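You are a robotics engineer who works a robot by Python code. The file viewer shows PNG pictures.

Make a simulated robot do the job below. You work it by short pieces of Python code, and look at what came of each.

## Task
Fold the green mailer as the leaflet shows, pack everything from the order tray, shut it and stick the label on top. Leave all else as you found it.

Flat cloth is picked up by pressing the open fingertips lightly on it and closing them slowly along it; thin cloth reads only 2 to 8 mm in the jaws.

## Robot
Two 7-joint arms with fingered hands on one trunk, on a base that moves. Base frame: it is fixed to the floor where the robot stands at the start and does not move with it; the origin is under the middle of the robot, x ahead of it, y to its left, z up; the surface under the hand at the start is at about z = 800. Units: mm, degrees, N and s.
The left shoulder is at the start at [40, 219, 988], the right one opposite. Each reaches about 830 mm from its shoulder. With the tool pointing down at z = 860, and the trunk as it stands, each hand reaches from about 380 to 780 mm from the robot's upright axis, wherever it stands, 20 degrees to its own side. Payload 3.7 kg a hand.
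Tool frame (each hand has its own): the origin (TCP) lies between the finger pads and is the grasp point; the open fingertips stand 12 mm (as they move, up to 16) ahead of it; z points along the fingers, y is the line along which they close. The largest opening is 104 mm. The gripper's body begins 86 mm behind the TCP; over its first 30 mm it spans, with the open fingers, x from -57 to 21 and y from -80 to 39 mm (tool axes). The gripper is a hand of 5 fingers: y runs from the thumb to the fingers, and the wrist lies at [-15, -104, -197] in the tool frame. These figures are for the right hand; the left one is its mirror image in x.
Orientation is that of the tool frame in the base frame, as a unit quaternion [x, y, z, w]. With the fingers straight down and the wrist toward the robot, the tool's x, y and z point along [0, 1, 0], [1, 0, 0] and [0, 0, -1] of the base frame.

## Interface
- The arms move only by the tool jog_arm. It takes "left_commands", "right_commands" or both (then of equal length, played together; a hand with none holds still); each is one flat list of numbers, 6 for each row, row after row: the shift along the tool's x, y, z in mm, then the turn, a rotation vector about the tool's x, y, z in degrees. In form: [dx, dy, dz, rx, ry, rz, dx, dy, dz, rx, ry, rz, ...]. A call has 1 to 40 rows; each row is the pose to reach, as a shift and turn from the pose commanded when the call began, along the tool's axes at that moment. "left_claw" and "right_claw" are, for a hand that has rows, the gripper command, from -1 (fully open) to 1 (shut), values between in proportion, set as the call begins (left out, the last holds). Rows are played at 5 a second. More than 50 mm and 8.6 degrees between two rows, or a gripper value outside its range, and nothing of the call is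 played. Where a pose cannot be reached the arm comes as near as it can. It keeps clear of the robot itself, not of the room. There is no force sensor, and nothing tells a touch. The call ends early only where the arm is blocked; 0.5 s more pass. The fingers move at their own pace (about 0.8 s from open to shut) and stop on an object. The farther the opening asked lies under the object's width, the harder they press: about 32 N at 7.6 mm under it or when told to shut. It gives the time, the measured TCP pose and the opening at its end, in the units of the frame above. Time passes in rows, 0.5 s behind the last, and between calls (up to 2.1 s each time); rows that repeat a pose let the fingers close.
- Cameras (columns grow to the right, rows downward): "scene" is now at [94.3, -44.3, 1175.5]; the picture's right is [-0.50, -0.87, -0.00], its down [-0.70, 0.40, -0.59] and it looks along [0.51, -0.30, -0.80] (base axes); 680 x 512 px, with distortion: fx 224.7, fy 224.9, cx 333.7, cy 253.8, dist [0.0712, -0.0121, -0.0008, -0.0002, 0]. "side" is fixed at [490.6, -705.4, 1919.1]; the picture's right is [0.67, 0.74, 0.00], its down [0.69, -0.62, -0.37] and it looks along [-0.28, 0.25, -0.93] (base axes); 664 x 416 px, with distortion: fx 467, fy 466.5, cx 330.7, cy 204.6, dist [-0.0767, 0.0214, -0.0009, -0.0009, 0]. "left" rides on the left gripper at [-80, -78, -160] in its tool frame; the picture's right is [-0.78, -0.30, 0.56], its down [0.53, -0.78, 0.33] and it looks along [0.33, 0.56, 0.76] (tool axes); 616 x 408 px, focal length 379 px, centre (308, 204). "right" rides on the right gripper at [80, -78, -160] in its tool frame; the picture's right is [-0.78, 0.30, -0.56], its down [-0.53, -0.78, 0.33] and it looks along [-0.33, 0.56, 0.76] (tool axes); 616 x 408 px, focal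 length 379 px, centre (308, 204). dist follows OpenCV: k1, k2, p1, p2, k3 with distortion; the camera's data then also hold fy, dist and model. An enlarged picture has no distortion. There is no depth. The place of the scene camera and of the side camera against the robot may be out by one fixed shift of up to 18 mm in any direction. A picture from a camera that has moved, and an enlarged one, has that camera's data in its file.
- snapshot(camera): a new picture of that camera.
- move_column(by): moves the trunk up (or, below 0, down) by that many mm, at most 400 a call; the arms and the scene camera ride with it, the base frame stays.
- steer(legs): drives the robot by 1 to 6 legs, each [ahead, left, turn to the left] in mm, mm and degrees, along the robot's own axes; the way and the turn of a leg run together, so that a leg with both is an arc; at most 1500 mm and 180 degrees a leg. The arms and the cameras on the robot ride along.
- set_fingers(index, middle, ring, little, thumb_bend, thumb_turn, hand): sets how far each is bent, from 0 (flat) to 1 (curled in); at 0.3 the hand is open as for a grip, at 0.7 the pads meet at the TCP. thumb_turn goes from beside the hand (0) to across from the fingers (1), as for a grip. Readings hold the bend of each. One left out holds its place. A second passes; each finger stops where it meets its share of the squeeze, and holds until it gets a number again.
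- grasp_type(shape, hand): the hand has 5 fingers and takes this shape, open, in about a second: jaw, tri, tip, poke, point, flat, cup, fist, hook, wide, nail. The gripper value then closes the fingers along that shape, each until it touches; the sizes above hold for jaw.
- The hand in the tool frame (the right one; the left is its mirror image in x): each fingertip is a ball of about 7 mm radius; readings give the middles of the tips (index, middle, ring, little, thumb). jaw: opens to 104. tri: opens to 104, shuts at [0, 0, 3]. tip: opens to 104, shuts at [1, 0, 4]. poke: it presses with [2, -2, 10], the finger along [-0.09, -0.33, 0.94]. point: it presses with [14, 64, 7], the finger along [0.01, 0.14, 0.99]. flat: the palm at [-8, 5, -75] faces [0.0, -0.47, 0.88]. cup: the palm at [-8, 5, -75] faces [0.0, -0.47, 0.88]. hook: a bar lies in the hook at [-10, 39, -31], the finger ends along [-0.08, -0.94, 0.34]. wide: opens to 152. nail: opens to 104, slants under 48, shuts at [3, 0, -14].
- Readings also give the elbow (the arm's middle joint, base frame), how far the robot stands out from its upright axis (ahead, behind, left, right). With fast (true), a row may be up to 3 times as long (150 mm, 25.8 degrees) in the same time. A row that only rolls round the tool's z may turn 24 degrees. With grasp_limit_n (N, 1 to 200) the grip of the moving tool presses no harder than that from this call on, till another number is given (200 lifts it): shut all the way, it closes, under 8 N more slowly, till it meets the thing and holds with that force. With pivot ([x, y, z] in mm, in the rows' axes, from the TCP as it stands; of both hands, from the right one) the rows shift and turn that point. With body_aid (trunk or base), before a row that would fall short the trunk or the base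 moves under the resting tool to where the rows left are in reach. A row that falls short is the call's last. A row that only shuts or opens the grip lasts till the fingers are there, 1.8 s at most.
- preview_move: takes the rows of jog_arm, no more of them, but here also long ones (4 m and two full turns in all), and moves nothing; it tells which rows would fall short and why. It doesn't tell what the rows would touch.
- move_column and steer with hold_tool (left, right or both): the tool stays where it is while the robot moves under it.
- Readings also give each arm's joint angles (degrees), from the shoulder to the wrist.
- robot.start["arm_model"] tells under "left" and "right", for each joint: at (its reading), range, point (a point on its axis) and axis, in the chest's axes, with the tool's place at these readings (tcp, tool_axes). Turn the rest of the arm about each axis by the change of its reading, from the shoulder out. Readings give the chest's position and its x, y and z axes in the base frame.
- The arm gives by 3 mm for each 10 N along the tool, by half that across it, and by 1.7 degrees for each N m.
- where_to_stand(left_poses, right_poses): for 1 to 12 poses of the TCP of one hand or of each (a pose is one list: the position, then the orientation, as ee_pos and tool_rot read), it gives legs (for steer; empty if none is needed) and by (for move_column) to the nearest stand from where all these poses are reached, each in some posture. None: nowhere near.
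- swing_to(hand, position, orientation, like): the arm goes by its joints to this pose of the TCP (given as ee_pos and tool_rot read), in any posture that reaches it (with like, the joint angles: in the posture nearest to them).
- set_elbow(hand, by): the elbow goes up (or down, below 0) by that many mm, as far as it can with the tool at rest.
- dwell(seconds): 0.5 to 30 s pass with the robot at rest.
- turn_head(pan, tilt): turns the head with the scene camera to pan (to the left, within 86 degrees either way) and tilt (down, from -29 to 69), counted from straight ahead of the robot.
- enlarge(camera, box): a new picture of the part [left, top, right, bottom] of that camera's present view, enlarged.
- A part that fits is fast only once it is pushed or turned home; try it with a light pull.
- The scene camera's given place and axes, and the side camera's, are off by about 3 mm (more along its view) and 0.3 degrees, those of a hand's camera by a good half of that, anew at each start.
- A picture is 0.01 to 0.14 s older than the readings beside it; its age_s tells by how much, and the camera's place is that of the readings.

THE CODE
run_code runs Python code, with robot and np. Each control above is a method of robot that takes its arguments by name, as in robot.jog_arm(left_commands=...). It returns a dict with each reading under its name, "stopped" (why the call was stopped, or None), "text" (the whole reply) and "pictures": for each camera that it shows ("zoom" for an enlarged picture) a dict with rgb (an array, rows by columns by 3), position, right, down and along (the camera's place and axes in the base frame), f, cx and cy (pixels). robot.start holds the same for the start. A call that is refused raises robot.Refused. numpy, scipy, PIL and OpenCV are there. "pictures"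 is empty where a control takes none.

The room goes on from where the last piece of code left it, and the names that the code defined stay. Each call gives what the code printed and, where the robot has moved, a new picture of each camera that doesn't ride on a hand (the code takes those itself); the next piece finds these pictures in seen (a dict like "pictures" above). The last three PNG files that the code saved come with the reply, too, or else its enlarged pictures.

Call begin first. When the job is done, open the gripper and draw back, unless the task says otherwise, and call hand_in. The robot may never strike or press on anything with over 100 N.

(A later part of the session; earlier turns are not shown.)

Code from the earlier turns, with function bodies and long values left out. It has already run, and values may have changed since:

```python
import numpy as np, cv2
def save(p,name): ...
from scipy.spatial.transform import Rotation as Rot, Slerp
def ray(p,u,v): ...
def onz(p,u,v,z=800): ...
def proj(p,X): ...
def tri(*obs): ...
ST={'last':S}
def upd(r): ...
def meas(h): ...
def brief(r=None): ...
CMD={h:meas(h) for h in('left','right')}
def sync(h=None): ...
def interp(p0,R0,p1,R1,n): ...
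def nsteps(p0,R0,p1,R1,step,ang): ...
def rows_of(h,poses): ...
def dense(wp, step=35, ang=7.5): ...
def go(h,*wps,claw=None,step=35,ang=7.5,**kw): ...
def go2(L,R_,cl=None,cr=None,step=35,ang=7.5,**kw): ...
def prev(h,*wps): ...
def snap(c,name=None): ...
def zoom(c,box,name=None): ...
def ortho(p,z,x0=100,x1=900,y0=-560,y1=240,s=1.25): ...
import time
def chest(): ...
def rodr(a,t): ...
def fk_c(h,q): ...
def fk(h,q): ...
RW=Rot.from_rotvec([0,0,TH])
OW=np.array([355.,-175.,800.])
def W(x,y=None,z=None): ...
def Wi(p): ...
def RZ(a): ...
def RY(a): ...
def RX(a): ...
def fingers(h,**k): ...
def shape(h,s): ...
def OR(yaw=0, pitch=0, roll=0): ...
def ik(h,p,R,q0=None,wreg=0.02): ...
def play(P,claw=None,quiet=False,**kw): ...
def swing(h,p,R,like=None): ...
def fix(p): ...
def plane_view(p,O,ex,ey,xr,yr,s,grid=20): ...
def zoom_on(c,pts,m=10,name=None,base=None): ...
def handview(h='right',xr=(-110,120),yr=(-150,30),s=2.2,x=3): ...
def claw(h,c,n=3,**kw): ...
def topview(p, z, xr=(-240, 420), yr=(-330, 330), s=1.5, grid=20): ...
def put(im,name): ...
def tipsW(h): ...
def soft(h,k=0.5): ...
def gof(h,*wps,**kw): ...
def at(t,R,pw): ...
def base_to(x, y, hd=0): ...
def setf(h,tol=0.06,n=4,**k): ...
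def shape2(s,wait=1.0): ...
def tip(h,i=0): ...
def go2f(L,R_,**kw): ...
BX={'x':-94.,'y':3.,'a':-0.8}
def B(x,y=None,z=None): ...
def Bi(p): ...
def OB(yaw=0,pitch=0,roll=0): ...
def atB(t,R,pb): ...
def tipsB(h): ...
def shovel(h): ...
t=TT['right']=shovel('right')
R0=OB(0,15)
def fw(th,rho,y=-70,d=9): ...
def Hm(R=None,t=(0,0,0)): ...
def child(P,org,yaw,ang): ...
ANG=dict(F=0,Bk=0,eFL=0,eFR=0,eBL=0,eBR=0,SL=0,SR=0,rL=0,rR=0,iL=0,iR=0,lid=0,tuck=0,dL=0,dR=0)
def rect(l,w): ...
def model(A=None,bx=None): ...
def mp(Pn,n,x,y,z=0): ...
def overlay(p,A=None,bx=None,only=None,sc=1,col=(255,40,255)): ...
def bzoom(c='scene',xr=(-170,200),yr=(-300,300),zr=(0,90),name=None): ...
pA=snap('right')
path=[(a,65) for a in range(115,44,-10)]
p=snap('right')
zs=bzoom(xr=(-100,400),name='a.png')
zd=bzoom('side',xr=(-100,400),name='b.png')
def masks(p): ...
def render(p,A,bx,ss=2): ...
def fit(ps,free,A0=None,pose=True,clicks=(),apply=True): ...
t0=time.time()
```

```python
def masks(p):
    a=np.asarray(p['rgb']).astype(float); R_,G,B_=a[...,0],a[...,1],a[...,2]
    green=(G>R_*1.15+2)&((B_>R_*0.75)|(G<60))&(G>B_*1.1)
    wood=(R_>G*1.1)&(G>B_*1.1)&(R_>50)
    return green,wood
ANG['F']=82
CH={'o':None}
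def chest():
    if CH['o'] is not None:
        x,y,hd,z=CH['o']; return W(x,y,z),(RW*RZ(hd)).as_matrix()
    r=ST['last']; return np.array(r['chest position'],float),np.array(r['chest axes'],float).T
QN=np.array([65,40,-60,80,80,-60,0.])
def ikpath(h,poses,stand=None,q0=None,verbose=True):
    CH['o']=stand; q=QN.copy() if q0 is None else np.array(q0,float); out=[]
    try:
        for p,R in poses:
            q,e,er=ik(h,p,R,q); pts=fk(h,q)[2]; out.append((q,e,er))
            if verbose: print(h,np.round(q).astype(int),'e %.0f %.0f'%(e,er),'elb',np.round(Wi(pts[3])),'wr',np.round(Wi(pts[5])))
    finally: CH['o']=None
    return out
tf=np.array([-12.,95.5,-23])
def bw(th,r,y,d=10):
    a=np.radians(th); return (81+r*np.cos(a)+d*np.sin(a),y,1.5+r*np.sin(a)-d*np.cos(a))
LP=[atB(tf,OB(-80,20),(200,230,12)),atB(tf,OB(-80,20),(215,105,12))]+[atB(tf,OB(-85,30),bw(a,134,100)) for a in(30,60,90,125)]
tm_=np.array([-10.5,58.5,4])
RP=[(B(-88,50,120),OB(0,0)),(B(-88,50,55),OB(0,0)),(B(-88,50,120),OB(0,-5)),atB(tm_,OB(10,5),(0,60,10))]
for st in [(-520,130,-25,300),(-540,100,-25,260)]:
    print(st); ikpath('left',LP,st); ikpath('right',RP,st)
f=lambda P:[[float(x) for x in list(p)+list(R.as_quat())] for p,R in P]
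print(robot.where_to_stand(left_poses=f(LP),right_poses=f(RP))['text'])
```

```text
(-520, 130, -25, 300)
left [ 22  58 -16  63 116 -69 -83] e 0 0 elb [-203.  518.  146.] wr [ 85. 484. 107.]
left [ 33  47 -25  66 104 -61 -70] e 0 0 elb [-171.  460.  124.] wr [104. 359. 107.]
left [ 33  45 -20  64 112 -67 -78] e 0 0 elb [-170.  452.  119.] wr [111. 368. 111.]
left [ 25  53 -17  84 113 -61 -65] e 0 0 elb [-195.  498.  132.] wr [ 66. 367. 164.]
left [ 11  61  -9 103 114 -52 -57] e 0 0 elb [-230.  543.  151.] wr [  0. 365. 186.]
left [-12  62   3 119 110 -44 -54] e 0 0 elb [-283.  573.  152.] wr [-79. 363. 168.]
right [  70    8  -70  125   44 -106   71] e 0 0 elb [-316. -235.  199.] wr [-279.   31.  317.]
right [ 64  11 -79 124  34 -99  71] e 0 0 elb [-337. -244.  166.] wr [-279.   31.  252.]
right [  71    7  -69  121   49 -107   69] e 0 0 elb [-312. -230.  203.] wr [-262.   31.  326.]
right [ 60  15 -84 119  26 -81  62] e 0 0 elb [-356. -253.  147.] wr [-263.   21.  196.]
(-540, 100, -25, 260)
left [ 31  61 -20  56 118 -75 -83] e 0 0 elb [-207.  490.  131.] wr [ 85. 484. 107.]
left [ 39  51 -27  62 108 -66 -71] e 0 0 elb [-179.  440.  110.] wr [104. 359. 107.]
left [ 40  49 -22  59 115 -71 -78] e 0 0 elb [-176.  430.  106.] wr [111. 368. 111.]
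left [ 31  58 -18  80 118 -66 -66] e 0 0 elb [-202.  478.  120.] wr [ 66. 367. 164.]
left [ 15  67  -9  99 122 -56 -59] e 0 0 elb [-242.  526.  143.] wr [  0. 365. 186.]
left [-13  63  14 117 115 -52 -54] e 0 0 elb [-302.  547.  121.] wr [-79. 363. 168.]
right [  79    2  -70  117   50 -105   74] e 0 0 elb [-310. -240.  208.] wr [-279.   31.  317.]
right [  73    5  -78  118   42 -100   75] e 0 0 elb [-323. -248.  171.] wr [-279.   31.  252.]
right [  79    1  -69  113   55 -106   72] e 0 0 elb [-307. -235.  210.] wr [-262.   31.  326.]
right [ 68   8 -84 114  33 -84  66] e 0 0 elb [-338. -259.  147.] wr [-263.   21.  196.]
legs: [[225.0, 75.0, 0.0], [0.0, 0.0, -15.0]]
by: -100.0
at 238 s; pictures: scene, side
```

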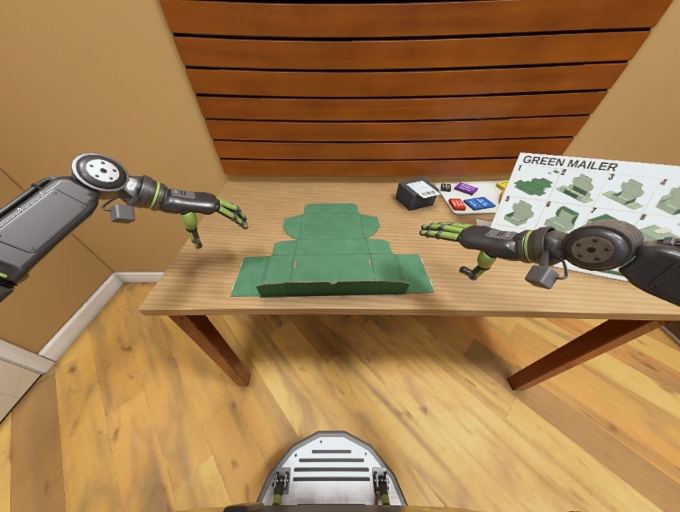

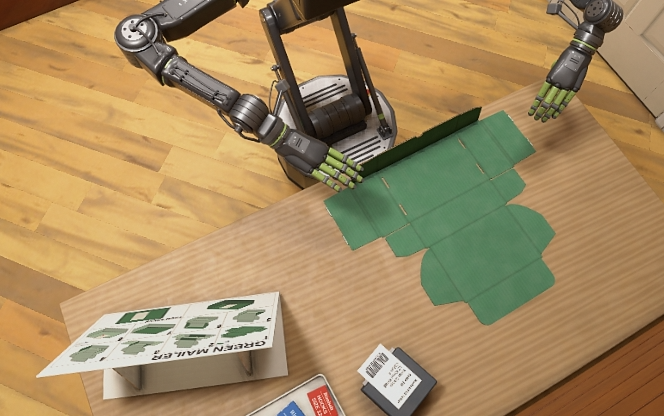

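```python
print('room corner',Wi(onz(fix(seen['scene']),115,283,0)), Wi(onz(fix(seen['scene']),15,385,0)))
r=upd(robot.move_column(by=-35)); sync()
base_to(-540,100,-25)
r=upd(robot.turn_head(pan=15,tilt=45))
shape('left','flat'); shape('right','jaw'); r=upd(robot.dwell(seconds=1.5)); print(r['left_fingertips'],r['right_fingertips'])
tf=tip('left')
r=gof('left',atB(tf,OB(-80,20),(200,260,110)))
r=gof('right',(B(-88,-100,150),OB(5,5)),(B(-88,50,130),OB(0,5)),claw=0.2)
```

```text
room corner [ 500.6 1553.6 -800. ] [-136.6 1598.  -800. ]
base W [-548.5   90.4] -24.499999999999996 None []
[[-10.2, 92.8, -21.3], [9.2, 105.9, -19.4], [32.8, 98.4, -23.9], [54.9, 76.2, -35.7], [-40.0, 56.8, -47.3]] [[6.1, 59.3, 2.3], [-10.9, 59.1, 4.6], [-27.5, 60.6, -0.6], [-42.8, 57.2, -19.2], [1.4, -60.3, 1.8]]
left W [100.9 345.7  58. ] err [-0.6 -0.7 -0.2] rot err 0.1 w 0.0 elb [-210.8  505.   237.3] q [ 43  69 -39  54 132 -76 -86]
right W [-175.2   49.3  131. ] err [0.1 0.6 1. ] rot err 0.3 w 40.1 elb [-311.3 -261.2  297.3] q [ 87   5 -87 121  47 -93  87]
at 255 s; pictures: scene, side
```

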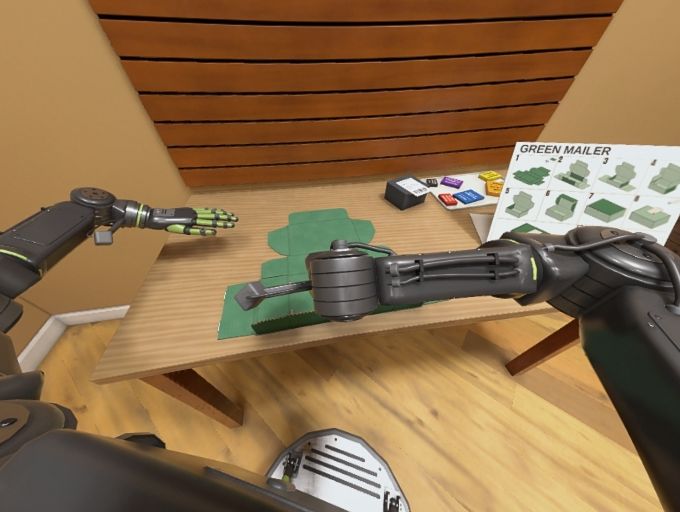

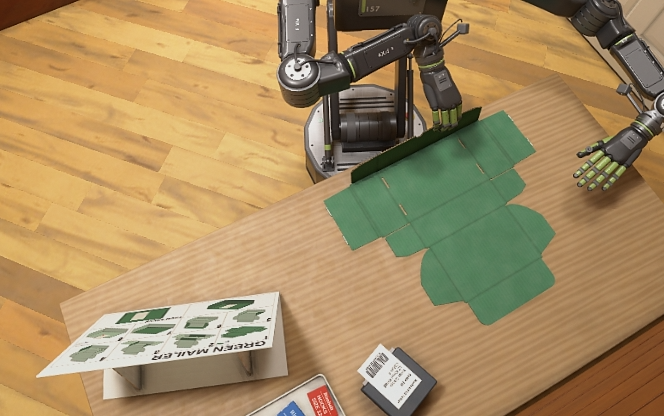

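```python
Rg=OB(0,8)
r=gof('right',(B(-96,50,105),Rg))
r=go('right',(B(-88.5,50,55),Rg),step=15)
r=claw('right',1,6,grasp_limit_n=15); print(r['right_width'],r['right_fingertips'])
G0=CMD['right']
def about(pose,p0,axis,deg):
    Rr=Rot.from_rotvec(np.array(axis)/np.linalg.norm(axis)*np.radians(deg)); return (p0+Rr.apply(pose[0]-p0),Rr*pose[1])
a0,a1=B(391,-112,0),B(76,-288,0)
print(Bi(about(G0,a0,a0-a1,9)[0]))
r=go('right',*[about(G0,a0,a0-a1,d) for d in(2,4,6,8,9)],step=10)
z=bzoom('side',xr=(-100,400),name='a.png'); p=snap('left','b.png'); p=snap('right','c.png')
```

```text
right W [-185.1   51.9  105.3] err [-1.8  3.3  0.3] rot err 0.2 w 40.1 elb [-311.9 -264.   279.9] q [ 84   6 -91 124  39 -93  91]
right W [-175.7   48.2   57.5] err [ 0.  -0.5  2.5] rot err 0.2 w 40.1 elb [-320.7 -264.8  253.1] q [ 80   6 -98 121  32 -88  92]
0.0 [[6.2, 6.6, 3.9], [-10.7, 6.8, 3.0], [-26.5, 3.6, 0.7], [-42.4, 3.8, -13.3], [0.5, -6.0, 3.4]]
[-82.   38.5 113. ]
right W [-168.8   35.8  113.9] err [ 0.2 -1.6  0.9] rot err 0.3 w 0.0 elb [-335.3 -299.   277.5] q [ 83  13 -87 122  44 -83  87]
at 262 s; pictures: scene, side, a.png, b.png, c.png
```

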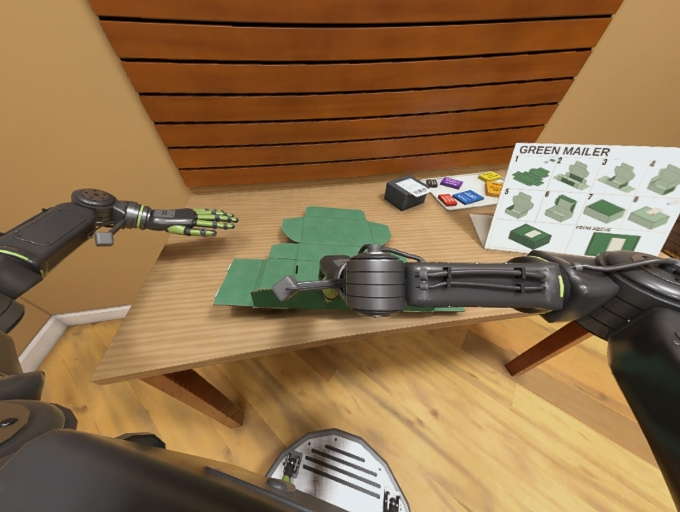

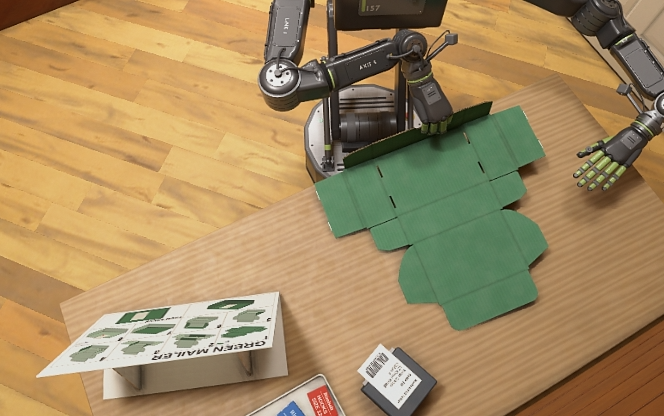

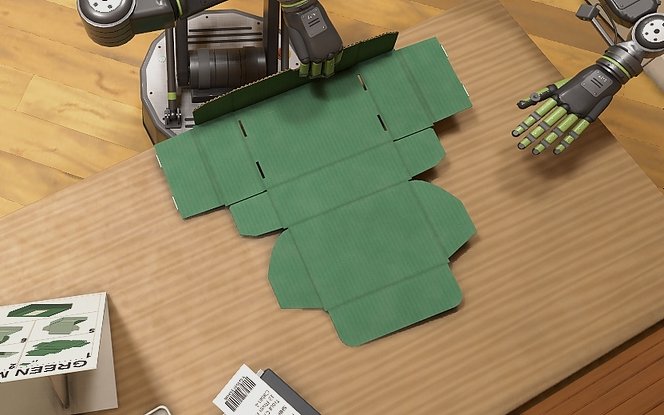

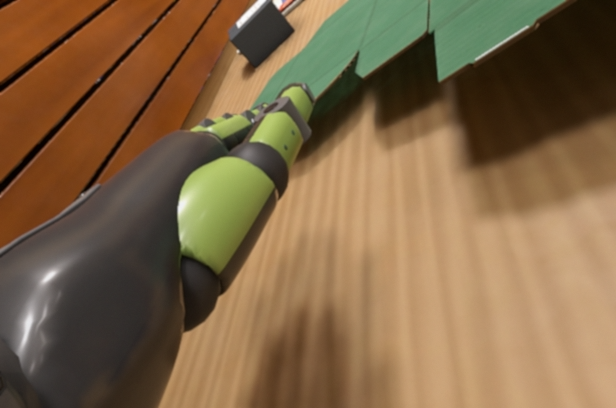

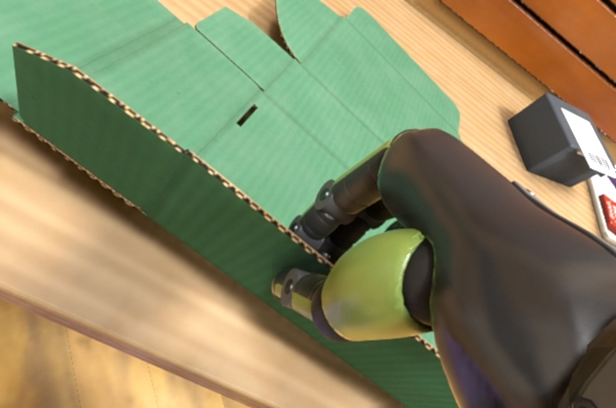

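```python
import inspect
_model0=model
def model(A=None,bx=None):
    bx=bx or BX
    Pn=_model0(A,dict(x=0,y=0,a=0,z=-1.5)); T0=Hm(RW,OW)
    M=T0@Hm(RZ(bx['a'])*RY(bx.get('ry',0))*RX(bx.get('rx',0)),(bx['x'],bx['y'],1.5+bx.get('z',0)))@np.linalg.inv(T0)
    return {n:(M@T,pl_) for n,(T,pl_) in Pn.items()}
def fit(ps,free,A0=None,pose=('x','y','a'),clicks=(),apply=True,bx0=None,steps=(8,4,2,1,0.5)):
    ms=[masks(p) for p in ps]; A0={**ANG,**(A0 or {})}; bx0={**BX,**(bx0 or {})}; pose=list(pose or [])
    scl=[4. if k in('a','rx','ry') else 1. for k in pose]; k=len(pose)
    def unpack(v):
        return {**A0,**dict(zip(free,v[k:]))},{**bx0,**{n:v[i]/scl[i] for i,n in enumerate(pose)}}
    def cost(v):
        A,bx=unpack(v); c=0
        for p,(g,w) in zip(ps,ms):
            m=render(p,A,bx); c+=(m*w).sum()+((1-m)*g).sum()
        if clicks:
            Pn=model(A,bx)
            for p,n,loc,uv in clicks: c+=30*np.sum((proj(p,mp(Pn,n,*loc))[0]-np.array(uv))**2)**0.5
        return c
    v=np.array([bx0.get(n,0)*s for n,s in zip(pose,scl)]+[A0[n] for n in free],float); c=cost(v)
    for st in steps:
        for it in range(15):
            imp=False; v0=v.copy()
            for i in range(len(v)):
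                for sg in(1,-1):
                    while True:
                        u=v.copy();u[i]+=sg*st;cu=cost(u)
                        if cu<c-1e-6: v,c,imp=u,cu,True
                        else: break
            if not imp: break
            d=v-v0
            while True:
                cu=cost(v+d)
                if cu<c-1e-6: v=v+d;c=cu
                else: break
    A,bx=unpack(v)
    if apply: ANG.update(A); BX.update(bx)
    print('fit',{k:round(float(x),2) for k,x in bx.items()},{k:float(A[k]) for k in free},'cost',round(c)); return A,bx
zs=bzoom(xr=(-100,400),zr=(0,130)); zd=bzoom('side',xr=(-100,400)); pl=snap('left'); pr=snap('right')
A,bx=fit([zs,zd,pl,pr],['F'],pose=('x','y','a','z','rx','ry'),apply=False,bx0=dict(a=-4,z=45,rx=7,ry=4,y=-15))
Pn=model(A,bx)
for n,l in [('dL',(68,-69)),('dL',(68,-129)),('dL',(0,-50)),('eBL',(76.5,-60)),('iL',(75,-76)),('tuck',(72,94)),('tuck',(72,-94)),('iR',(75,76)),('iR',(75,-76))]: print(n,l,Wi(mp(Pn,n,*l)))
put(overlay(zs,A,bx),'a.png');put(overlay(zd,A,bx),'b.png');put(overlay(pl,A,bx),'c.png')
```

```text
fit {'x': -87.0, 'y': -17.0, 'a': -6.12, 'z': 40.0, 'rx': 7.0, 'ry': 4.5} {'F': 79.0} cost 23398
dL (68, -69) [160.9 141.4  46.1]
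dL (68, -129) [220.4 135.   41.4]
dL (0, -50) [134.2  76.4  39.3]
eBL (76.5, -60) [ 76.  166.7  54.9]
iL (75, -76) [ 21.5 258.4  70.5]
tuck (72, 94) [310.9  34.1  22.3]
tuck (72, -94) [ 289.2 -151.2   -0.6]
iR (75, 76) [ -44.8 -308.5    0.6]
iR (75, -76) [-195.5 -292.4   12.5]
at 262 s; pictures: a.png, b.png, c.png
```

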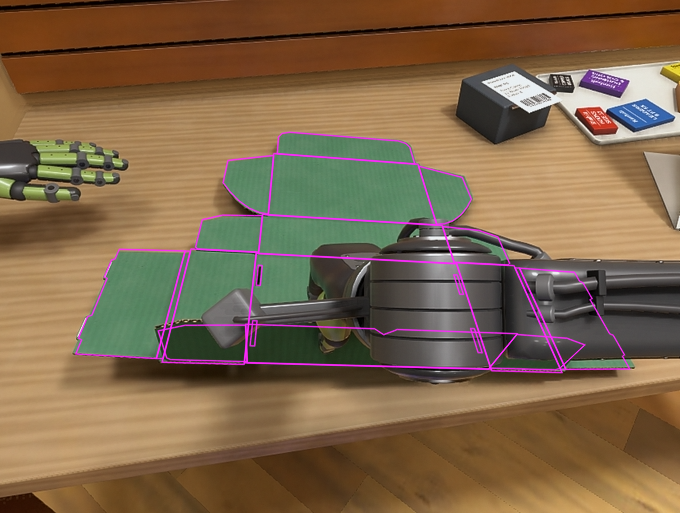

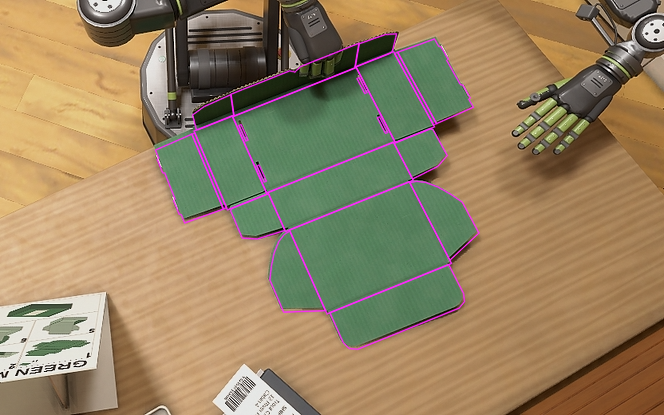

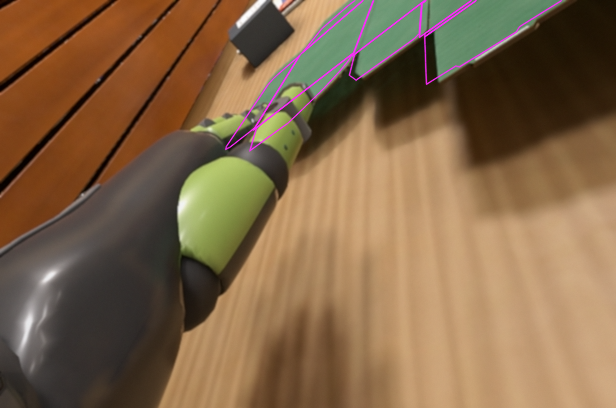

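```python
G1=CMD['right']
G2=about(G1,G1[0],[0,0,1],6.5)
r=go('right',G2,ang=2)
RLf=OB(-80,22)
r=gof('left',atB(tf,RLf,(200,250,35)))
zs=bzoom(xr=(-100,400),zr=(0,130)); zd=bzoom('side',xr=(-100,400)); pl=snap('left')
A,bx=fit([zs,zd],[],pose=('x','y','a','z','rx','ry'),apply=False,bx0={**bx,'a':0.4,'y':-10})
Pn=model(A,bx)
for n,l in [('dL',(68,-69)),('dL',(68,-129)),('dL',(0,-50)),('eBL',(76.5,-60)),('iL',(75,-76))]: print(n,l,Bi(mp(Pn,n,*l)))
print(tipsB('left'))
put(overlay(zd,A,bx),'b.png');put(overlay(pl,A,bx),'c.png')
```

```text
right W [-168.8   34.9  112.9] err [ 0.2 -2.5 -0.1] rot err 0.5 w 0.0 elb [-342.  -310.   287.4] q [ 84  15 -88 122  47 -76  81]
left W [104.3 334.  -22.5] err [ 2.2 -0.6 -3. ] rot err 0.2 w 0.0 elb [-198.6  476.6  198.4] q [ 39  61 -38  44 132 -75 -96]
fit {'x': -89.0, 'y': -17.0, 'a': -6.1, 'z': 44.5, 'rx': 4.25, 'ry': 5.88} {} cost 5601
dL (68, -69) [247.5 135.2  36.3]
dL (68, -129) [306.7 127.4  30.1]
dL (0, -50) [219.4  70.5  33.2]
eBL (76.5, -60) [163.5 162.7  46.4]
iL (75, -76) [111.3 256.1  59.4]
[[200.8 249.2  31.2]
 [223.7 240.3  35.4]
 [245.5 252.9  36.7]
 [262.9 281.4  39.2]
 [165.5 286.9  42.8]]
at 265 s; pictures: scene, side, b.png, c.png
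```

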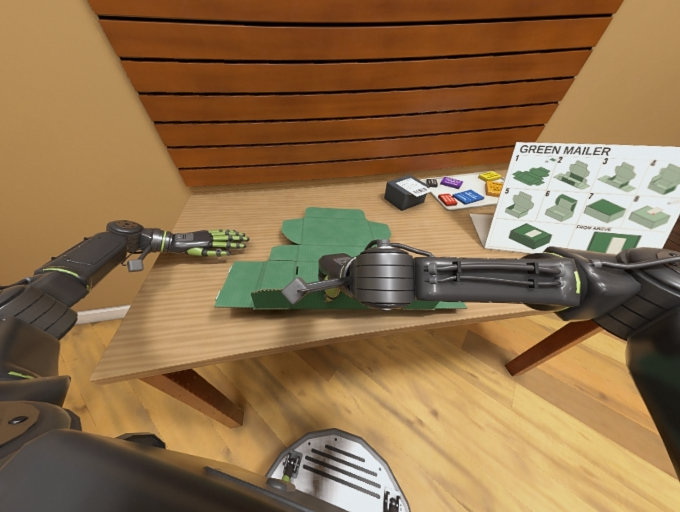

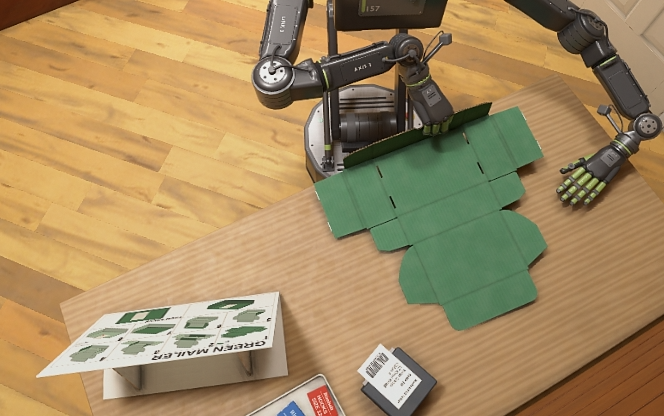

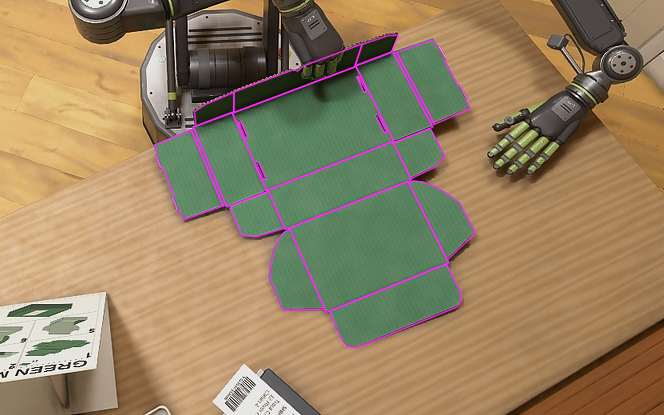

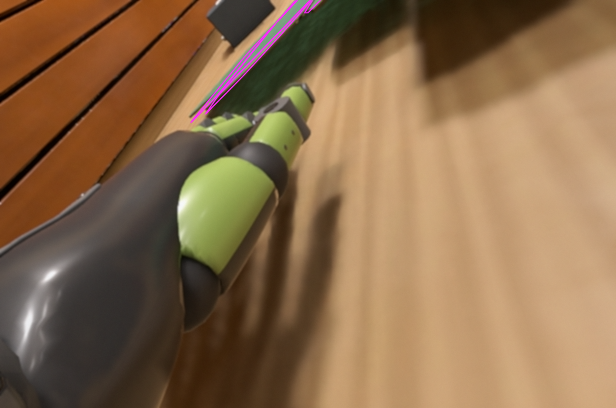

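```python
Bold=dict(BX)
BX.update(x=-91,y=-14,a=-6.1)
RLf=OB(-76,22)
print(prev('left',atB(tf,RLf,(200,230,16)),atB(tf,RLf,(213,98,14))))
r=gof('left',atB(tf,RLf,(200,230,20)),step=20)
r=go('left',atB(tf,RLf,(205,200,14)),atB(tf,RLf,(213,98,14)),step=12)
print(tipsB('left'))
zd=bzoom('side',xr=(-100,400),name='a.png'); pl=snap('left','b.png')
```

```text
every row is in reach
left fingertips at the last pose, as now bent (base frame): [[496.0, -150.0, 813.0], [515.0, -166.0, 817.0], [539.0, -159.0, 819.0], [564.0, -137.0, 822.0], [473.0, -104.0, 825.0]]
left W [131.2 273.  -34. ] err [-0.5  0.8  0.5] rot err 0.1 w 0.0 elb [-158.9  415.9  189.5] q [ 51  49 -42  30 124 -78 -99]
left W [130.4 137.9 -40.4] err [-0.1 -1.7  0.1] rot err 0.1 w 0.0 elb [-156.   387.2  170.2] q [ 50  43 -47  46 121 -62 -85]
[[212.7  96.4  14.2]
 [237.   88.2  17.2]
 [256.  102.7  18.5]
 [271.3 132.3  21.1]
 [173.8 130.9  24.7]]
at 269 s; pictures: scene, side, a.png, b.png
```

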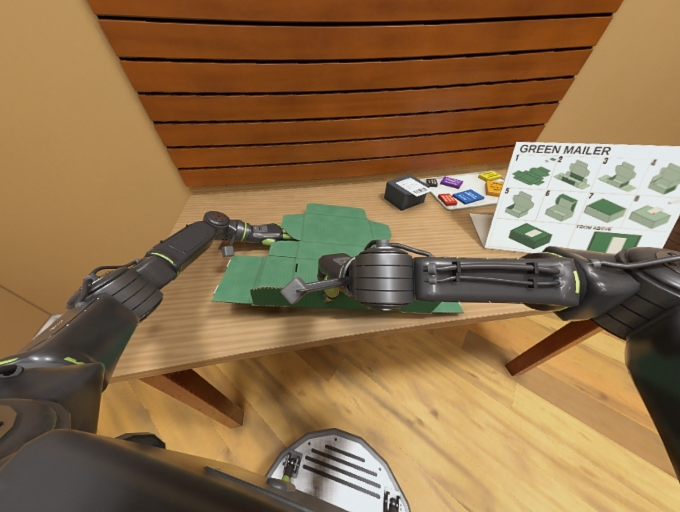

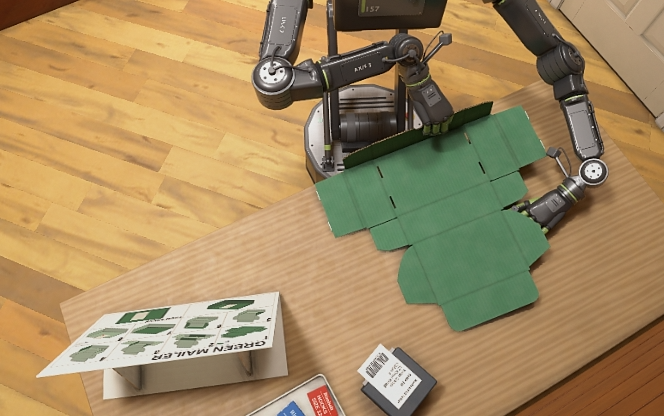

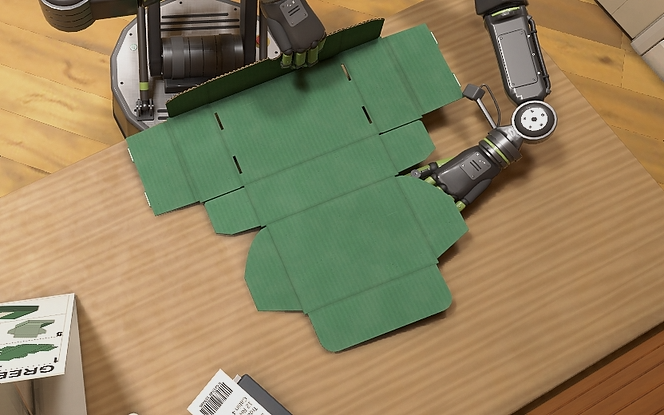

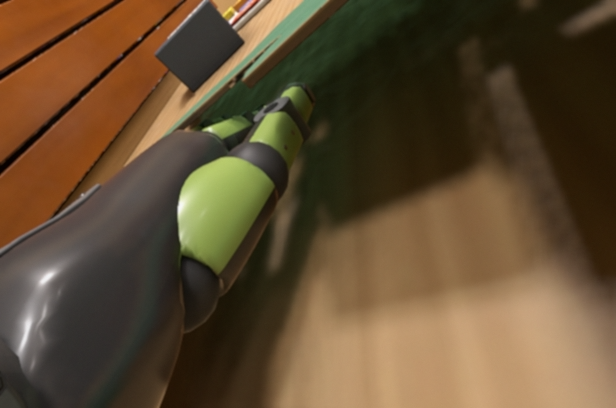

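```python
r=go('left',atB(tf,RLf,(228,98,14)),step=8)
G3=(G0[0]+np.array([0,0,4.]),OB(4,4))
r=go('right',G3,step=10,ang=2)
r=claw('right',0.2,5)
r=gof('right',(G3[0]+np.array([0,0,60.]),None),step=15)
zs=bzoom(xr=(-100,400),zr=(0,130)); zd=bzoom('side',xr=(-100,400)); pl=snap('left'); pr=snap('right')
A,bx=fit([zs,zd,pr],['F'],pose=('x','y','a','z','rx','ry'),apply=False,bx0=dict(z=20,rx=4,ry=-5))
put(overlay(zs,A,bx),'a.png');put(overlay(zd,A,bx),'b.png');put(overlay(pr,A,bx),'c.png')
```

```text
left W [146.4 138.5 -39.2] err [0.9 0.6 1.3] rot err 0.1 w 0.0 elb [-143.5  360.9  175.1] q [ 53  40 -47  37 120 -65 -89]
right W [-175.2   47.4   61.9] err [ 0.6 -1.4  2.9] rot err 0.3 w 0.0 elb [-313.4 -256.   260.3] q [ 81   4 -96 118  37 -90  93]
right W [-175.1   48.1  119.6] err [ 0.7 -0.6  0.6] rot err 0.1 w 41.4 elb [-310.7 -257.3  289.2] q [ 85   4 -88 120  46 -95  90]
fit {'x': -87.0, 'y': -13.5, 'a': -7.85, 'z': 16.5, 'rx': 5.5, 'ry': -4.5} {'F': 80.5} cost 18095
at 275 s; pictures: scene, side, a.png, b.png, c.png
```

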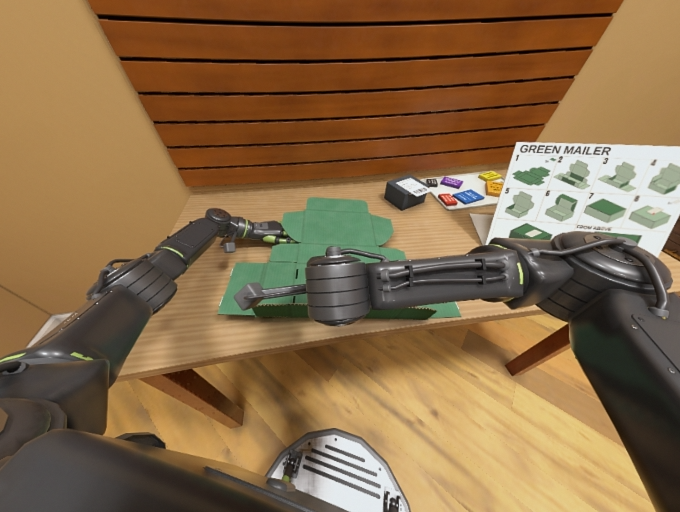

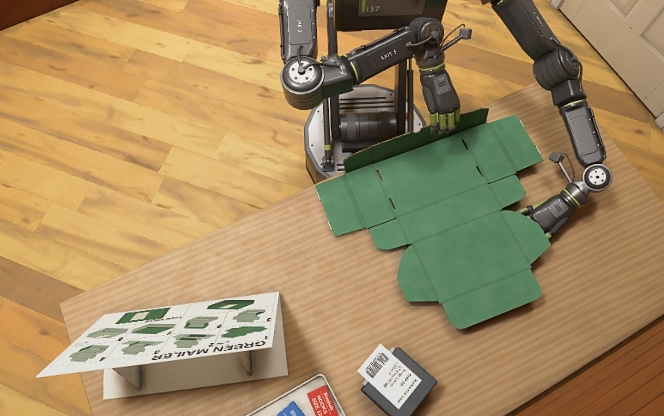

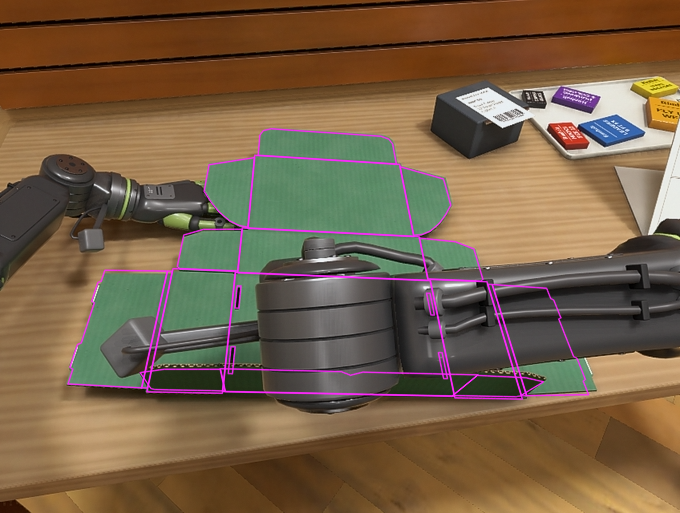

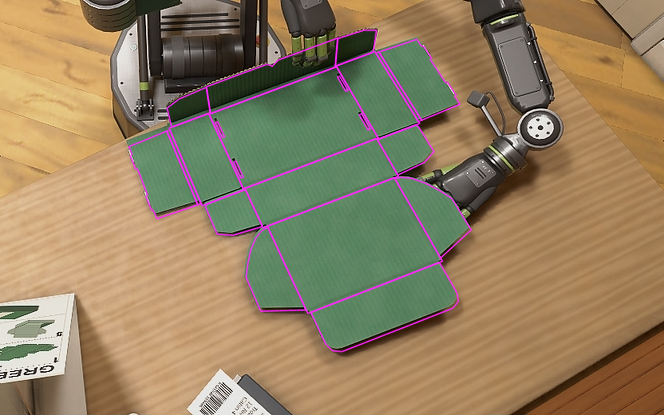

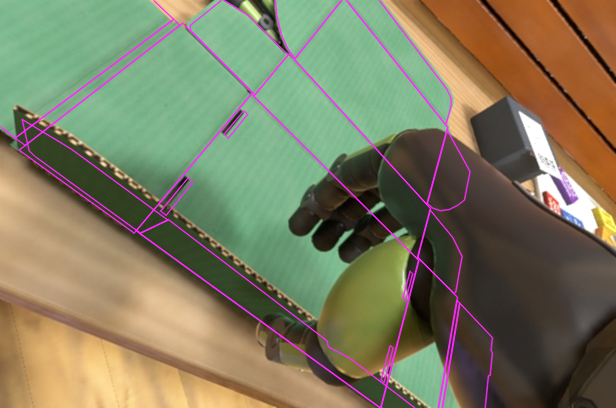

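```python
BX.update(x=-88,y=-12,a=-7.3)
r=gof('right',(CMD['right'][0]+np.array([0,0,10.]),None),quiet=True)
def presser(h):
    shape(h,'flat'); upd(robot.dwell(seconds=1.0))
    r=setf(h,index=0.3,middle=0.3,ring=0.3,little=0.3,tol=0.03); r=upd(robot.dwell(seconds=0.5)); print(r[h+'_fingertips']); return tip(h,1)
tmR=presser('right')
Rh=OB(8,4)
r=gof('right',atB(tmR,Rh,(0,75,110)))
r=gof('right',atB(tmR,Rh,(0,75,45)),step=15)
r=go('right',atB(tmR,Rh,(0,75,5)),step=5)
print(tipsB('right'))
zs=bzoom(xr=(-100,400),zr=(0,130)); zd=bzoom('side',xr=(-100,400)); pr=snap('right')
A,bx=fit([zs,zd],['Bk','lid','dL'],A0=dict(Bk=8,lid=4,dL=5))
put(overlay(zs,A,bx),'a.png');put(overlay(zd,A,bx),'b.png');put(overlay(pr,A,bx),'c.png')
```

```text
[[6.1, 59.0, 3.3], [-10.4, 59.0, 3.8], [-26.9, 60.2, 1.0], [-47.3, 54.0, -17.1], [39.5, 55.6, -46.6]]
right W [-137.7   71.   108.5] err [ 0.  -1.1 -1.2] rot err 0.2 w 45.2 elb [-300.2 -236.9  291.7] q [ 86   0 -90 110  45 -88  84]
right W [-138.7   72.3   45.4] err [-1.   0.2  0.7] rot err 0.2 w 45.2 elb [-306.7 -234.7  251.9] q [ 79   0 -96 108  37 -84  87]
right W [-135.9   71.8    9.5] err [ 1.8 -0.3  4.8] rot err 0.9 w 45.2 elb [-312.1 -231.5  235. ] q [  76    0 -100  106   31  -81   89]
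[[ -0.5  91.3  11.2]
 [  3.1  75.2  10.2]
 [  5.1  58.8  13.7]
 [  0.3  37.6  31.4]
 [-12.8 123.6  60.4]]
fit {'x': -90.0, 'y': -17.0, 'a': -8.3} {'Bk': 9.0, 'lid': 7.0, 'dL': 22.0} cost 3437
at 288 s; pictures: scene, side, a.png, b.png, c.png
```

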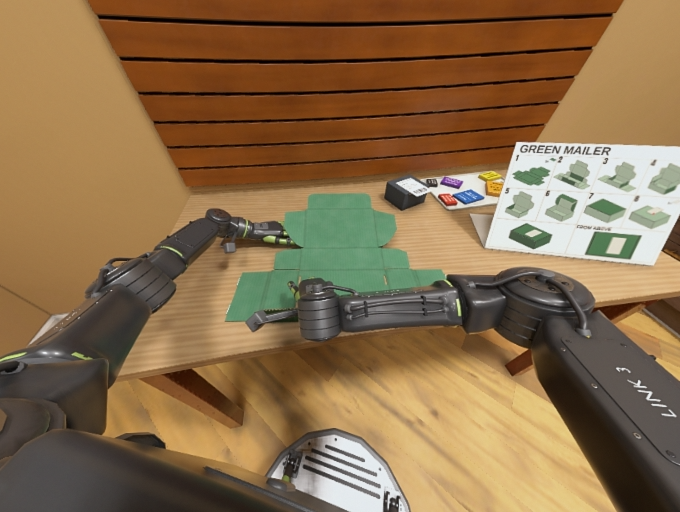

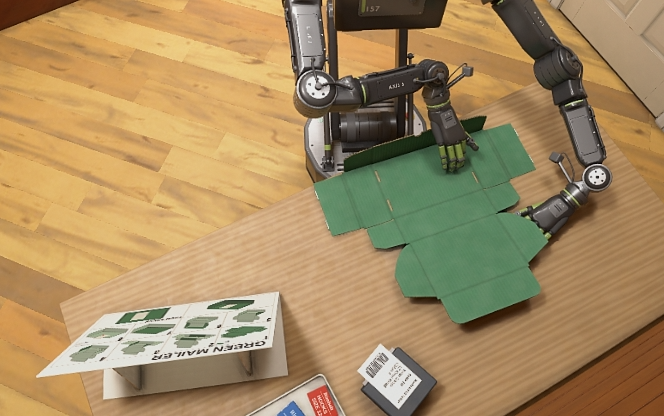

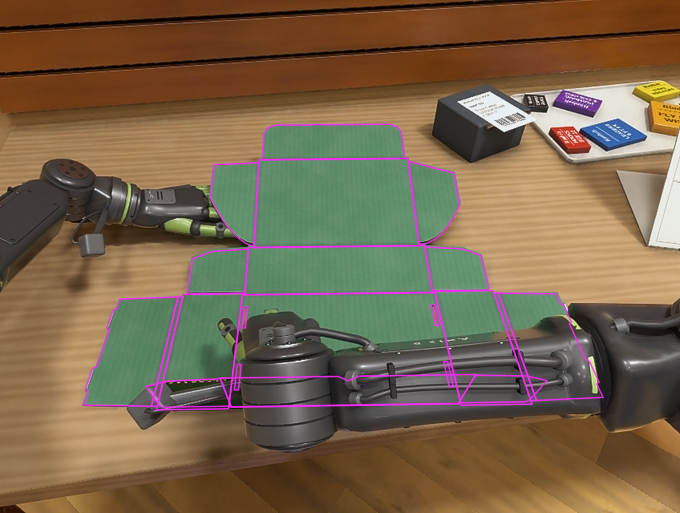

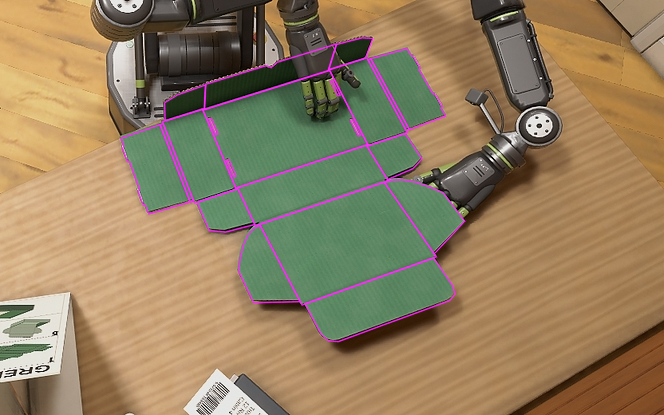

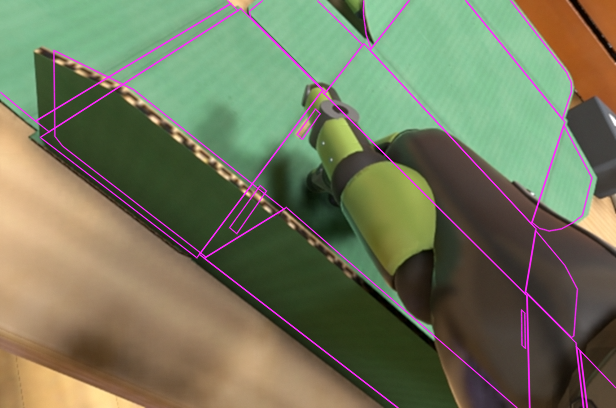

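```python
r=go('right',(CMD['right'][0]+np.array([0,0,-2.]),None),quiet=True)
tt=tip('left',4); print(tipsB('left'))
def lp(a,y=108,yaw=-88,r_=130): return atB(tt,OB(yaw,min(38,22+max(0,a-10)*0.64)),bw(a,r_,y))
P=[lp(20,130,-78,118),lp(27,120,-82,124),lp(35,110,-85)]+[lp(a) for a in range(42,70,7)]
print(prev('left',*P))
r=go('left',*P,step=10,ang=4)
print(tipsB('left')[[0,4]],tipsB('right')[:2])
zs=bzoom(xr=(-100,300),zr=(0,300)); zd=bzoom('side',xr=(-100,300),zr=(0,300)); pr=snap('right')
A,bx=fit([zs,zd],['Bk','lid','dL'],A0=dict(Bk=55,lid=14,dL=5))
put(overlay(zs,A,bx),'a.png');put(overlay(zd,A,bx),'b.png');put(overlay(pr,A,bx),'c.png')
```

```text
[[221.2 108.2  22.8]
 [245.  102.9  17.2]
 [265.1 118.   19. ]
 [279.3 148.2  21.6]
 [180.  143.5  25.5]]
left hand would fall short: row 1, 2, 3, 4, 5, 6 (row 1: the arm is stretched; short by 11.0 mm and 3.0 degrees; another posture of the arm reaches the last pose; with body_aid the robot looks for a place from which the rows are in reach)
left fingertips at the last pose, as now bent (base frame): [[454.0, -181.0, 922.0], [470.0, -201.0, 921.0], [495.0, -200.0, 920.0], [525.0, -185.0, 916.0], [443.0, -128.0, 913.0]]
>> ['left hand out of reach, approached as far as the arm can: row 3 (row 3: the arm is stretched; short by 4.0 mm and 1.0 degrees)']
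STOPPED None
left W [156.8 121.  -38.3] err [ 40.7  42.8 -78.7] rot err 16.9 w 95.9 elb [-118.3  286.5  200.1] q [  64   27  -45    6  121  -77 -105]
Traceback (most recent call last):
  File "code46", line 7, in <module>
    r=go('left',*P,step=10,ang=4)
  File "code4", line 44, in go
    return play(dense({h:list(wps)},step,ang),{h:claw},**kw)
  File "code14", line 21, in play
    if not ST['ok']: raise RuntimeError('move fell short')
                     ^^^^^^^^^^^^^^^^^^^^^^^^^^^^^^^^^^^^^
RuntimeError: move fell short
at 290 s; pictures: scene, side
```

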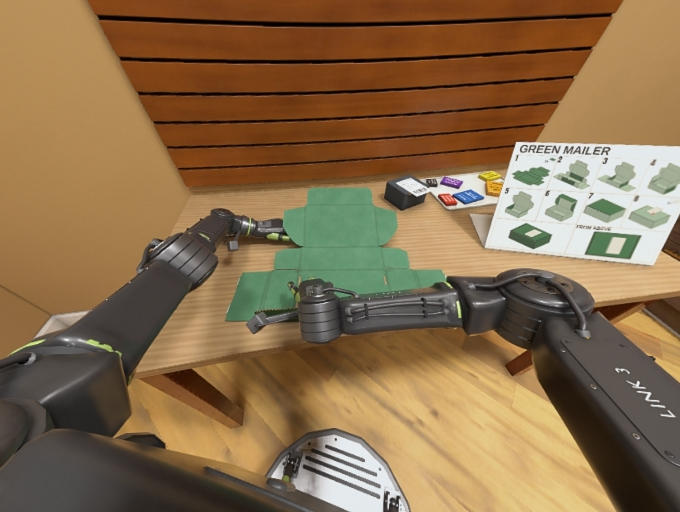

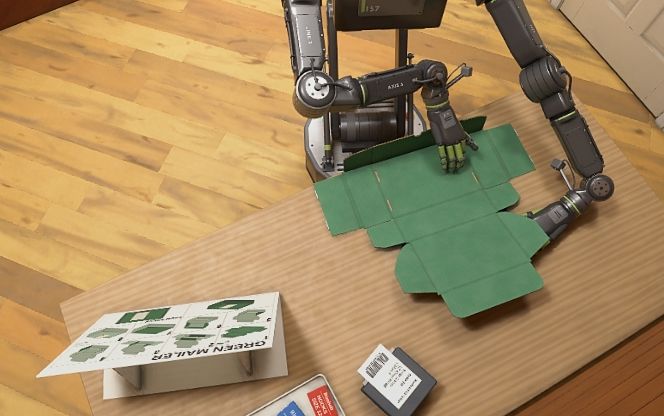

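```python
def check(P):
    hs=list(P); N=len(P[hs[0]]); idx=np.unique(np.linspace(0,N-1,min(N,40)).round().astype(int))
    tx=robot.preview_move(**{h+'_commands':rows_of(h,[P[h][i] for i in idx]) for h in hs})['text']
    if 'fall short' in tx: print(tx.split('\n')[0]); raise RuntimeError('preview says short; nothing moved')
def go(h,*wps,claw=None,step=35,ang=7.5,chk=True,**kw):
    P=dense({h:list(wps)},step,ang)
    if chk: check(P)
    return play(P,{h:claw},**kw)
def go2(L,R_,cl=None,cr=None,step=35,ang=7.5,chk=True,**kw):
    P=dense({'left':L,'right':R_},step,ang)
    if chk: check(P)
    return play(P,{'left':cl,'right':cr},**kw)
print(tipsB('left'))
P=[lp(20,130,-70,110),lp(27,120,-68,112),lp(35,112,-68,116),lp(42,108,-70,120),lp(49,108,-73,124),lp(56,108,-77,127),lp(63,108,-81,130),lp(70,108,-85,130)]
r=go('left',*P,step=10,ang=4)
print(tipsB('left')[[0,4]],tipsB('right')[:2])
zs=bzoom(xr=(-100,300),zr=(0,300)); zd=bzoom('side',xr=(-100,300),zr=(0,300)); pr=snap('right')
A,bx=fit([zs,zd],['Bk','lid','dL'],A0=dict(Bk=60,lid=14,dL=5))
put(overlay(zs,A,bx),'a.png');put(overlay(zd,A,bx),'b.png');put(overlay(pr,A,bx),'c.png')
```

```text
[[231.5  95.9  27.4]
 [254.   89.8  25. ]
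 [274.8 104.1  26.1]
 [290.3 133.8  27. ]
 [190.4 133.2  28.3]]
left W [99.5 83.1 50. ] err [-2.1  0.6  2.1] rot err 0.4 w 0.0 elb [-152.6  375.3  166.7] q [ 50  41 -38  50 129 -72 -88]
[[167.6  64.8 123.6]
 [133.7 107.3 122.2]] [[-5.9 96.3  7.1]
 [ 4.4 78.5  9.9]]
fit {'x': -94.0, 'y': -19.5, 'a': -10.8} {'Bk': 64.0, 'lid': 13.5, 'dL': 10.0} cost 4685
at 294 s; pictures: scene, side, a.png, b.png, c.png
```

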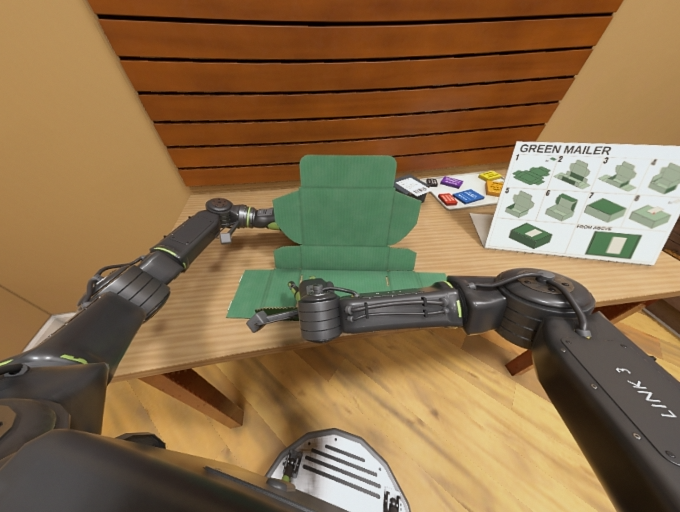

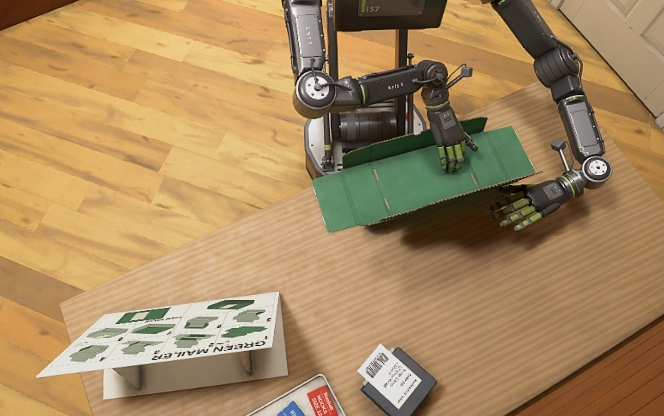

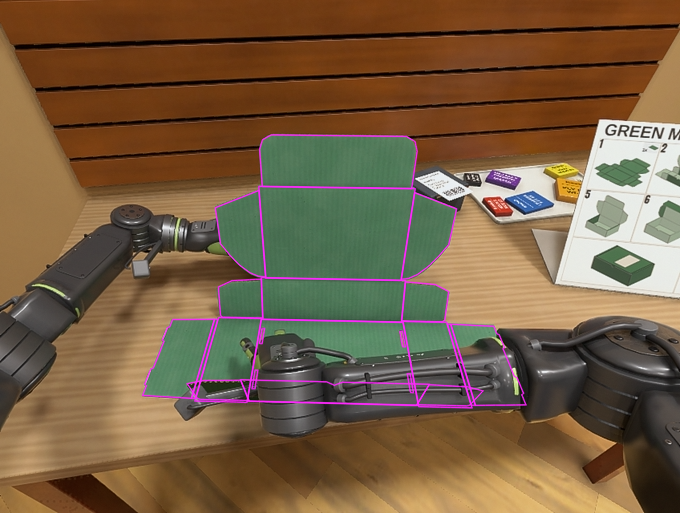

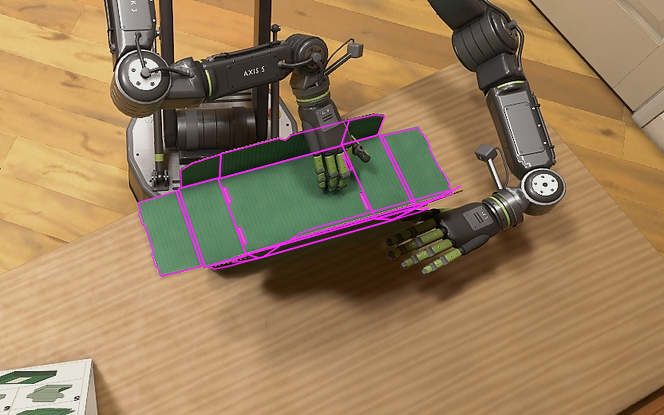

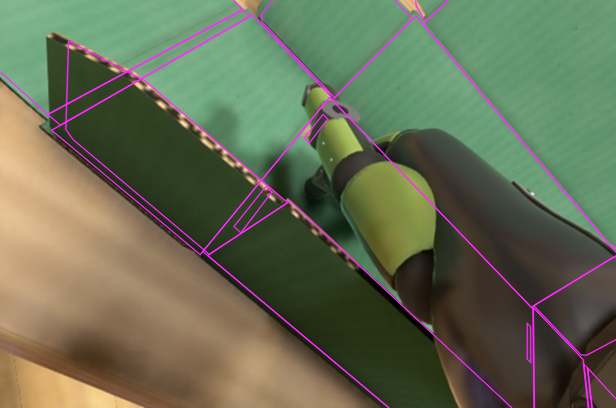

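```python
P=[lp(a,106,-88) for a in range(75,106,6)]
r=go('left',*P,step=10,ang=4)
print(tipsB('left')[[0,4]],tipsB('right')[:2])
zs=bzoom(xr=(-150,200),zr=(0,320)); zd=bzoom('side',xr=(-150,200),zr=(0,320)); pr=snap('right')
A,bx=fit([zs,zd],['Bk','lid','dL'],A0=dict(Bk=98,lid=14,dL=5))
put(overlay(zs,A,bx),'a.png');put(overlay(zd,A,bx),'b.png');put(overlay(pr,A,bx),'c.png')
```

```text
left W [23.4 82.7 59.2] err [-2.   0.8  1.9] rot err 0.2 w 0.0 elb [-183.6  425.8  158.9] q [ 39  50 -37  74 131 -66 -82]
[[ 87.6  60.7 131.1]
 [ 55.6 105.4 130.1]] [[-6.2 99.1  7.7]
 [ 4.7 81.3  9.2]]
fit {'x': -94.5, 'y': -20.0, 'a': -10.8} {'Bk': 99.5, 'lid': 11.0, 'dL': 5.0} cost 4713
at 297 s; pictures: scene, side, a.png, b.png, c.png
```

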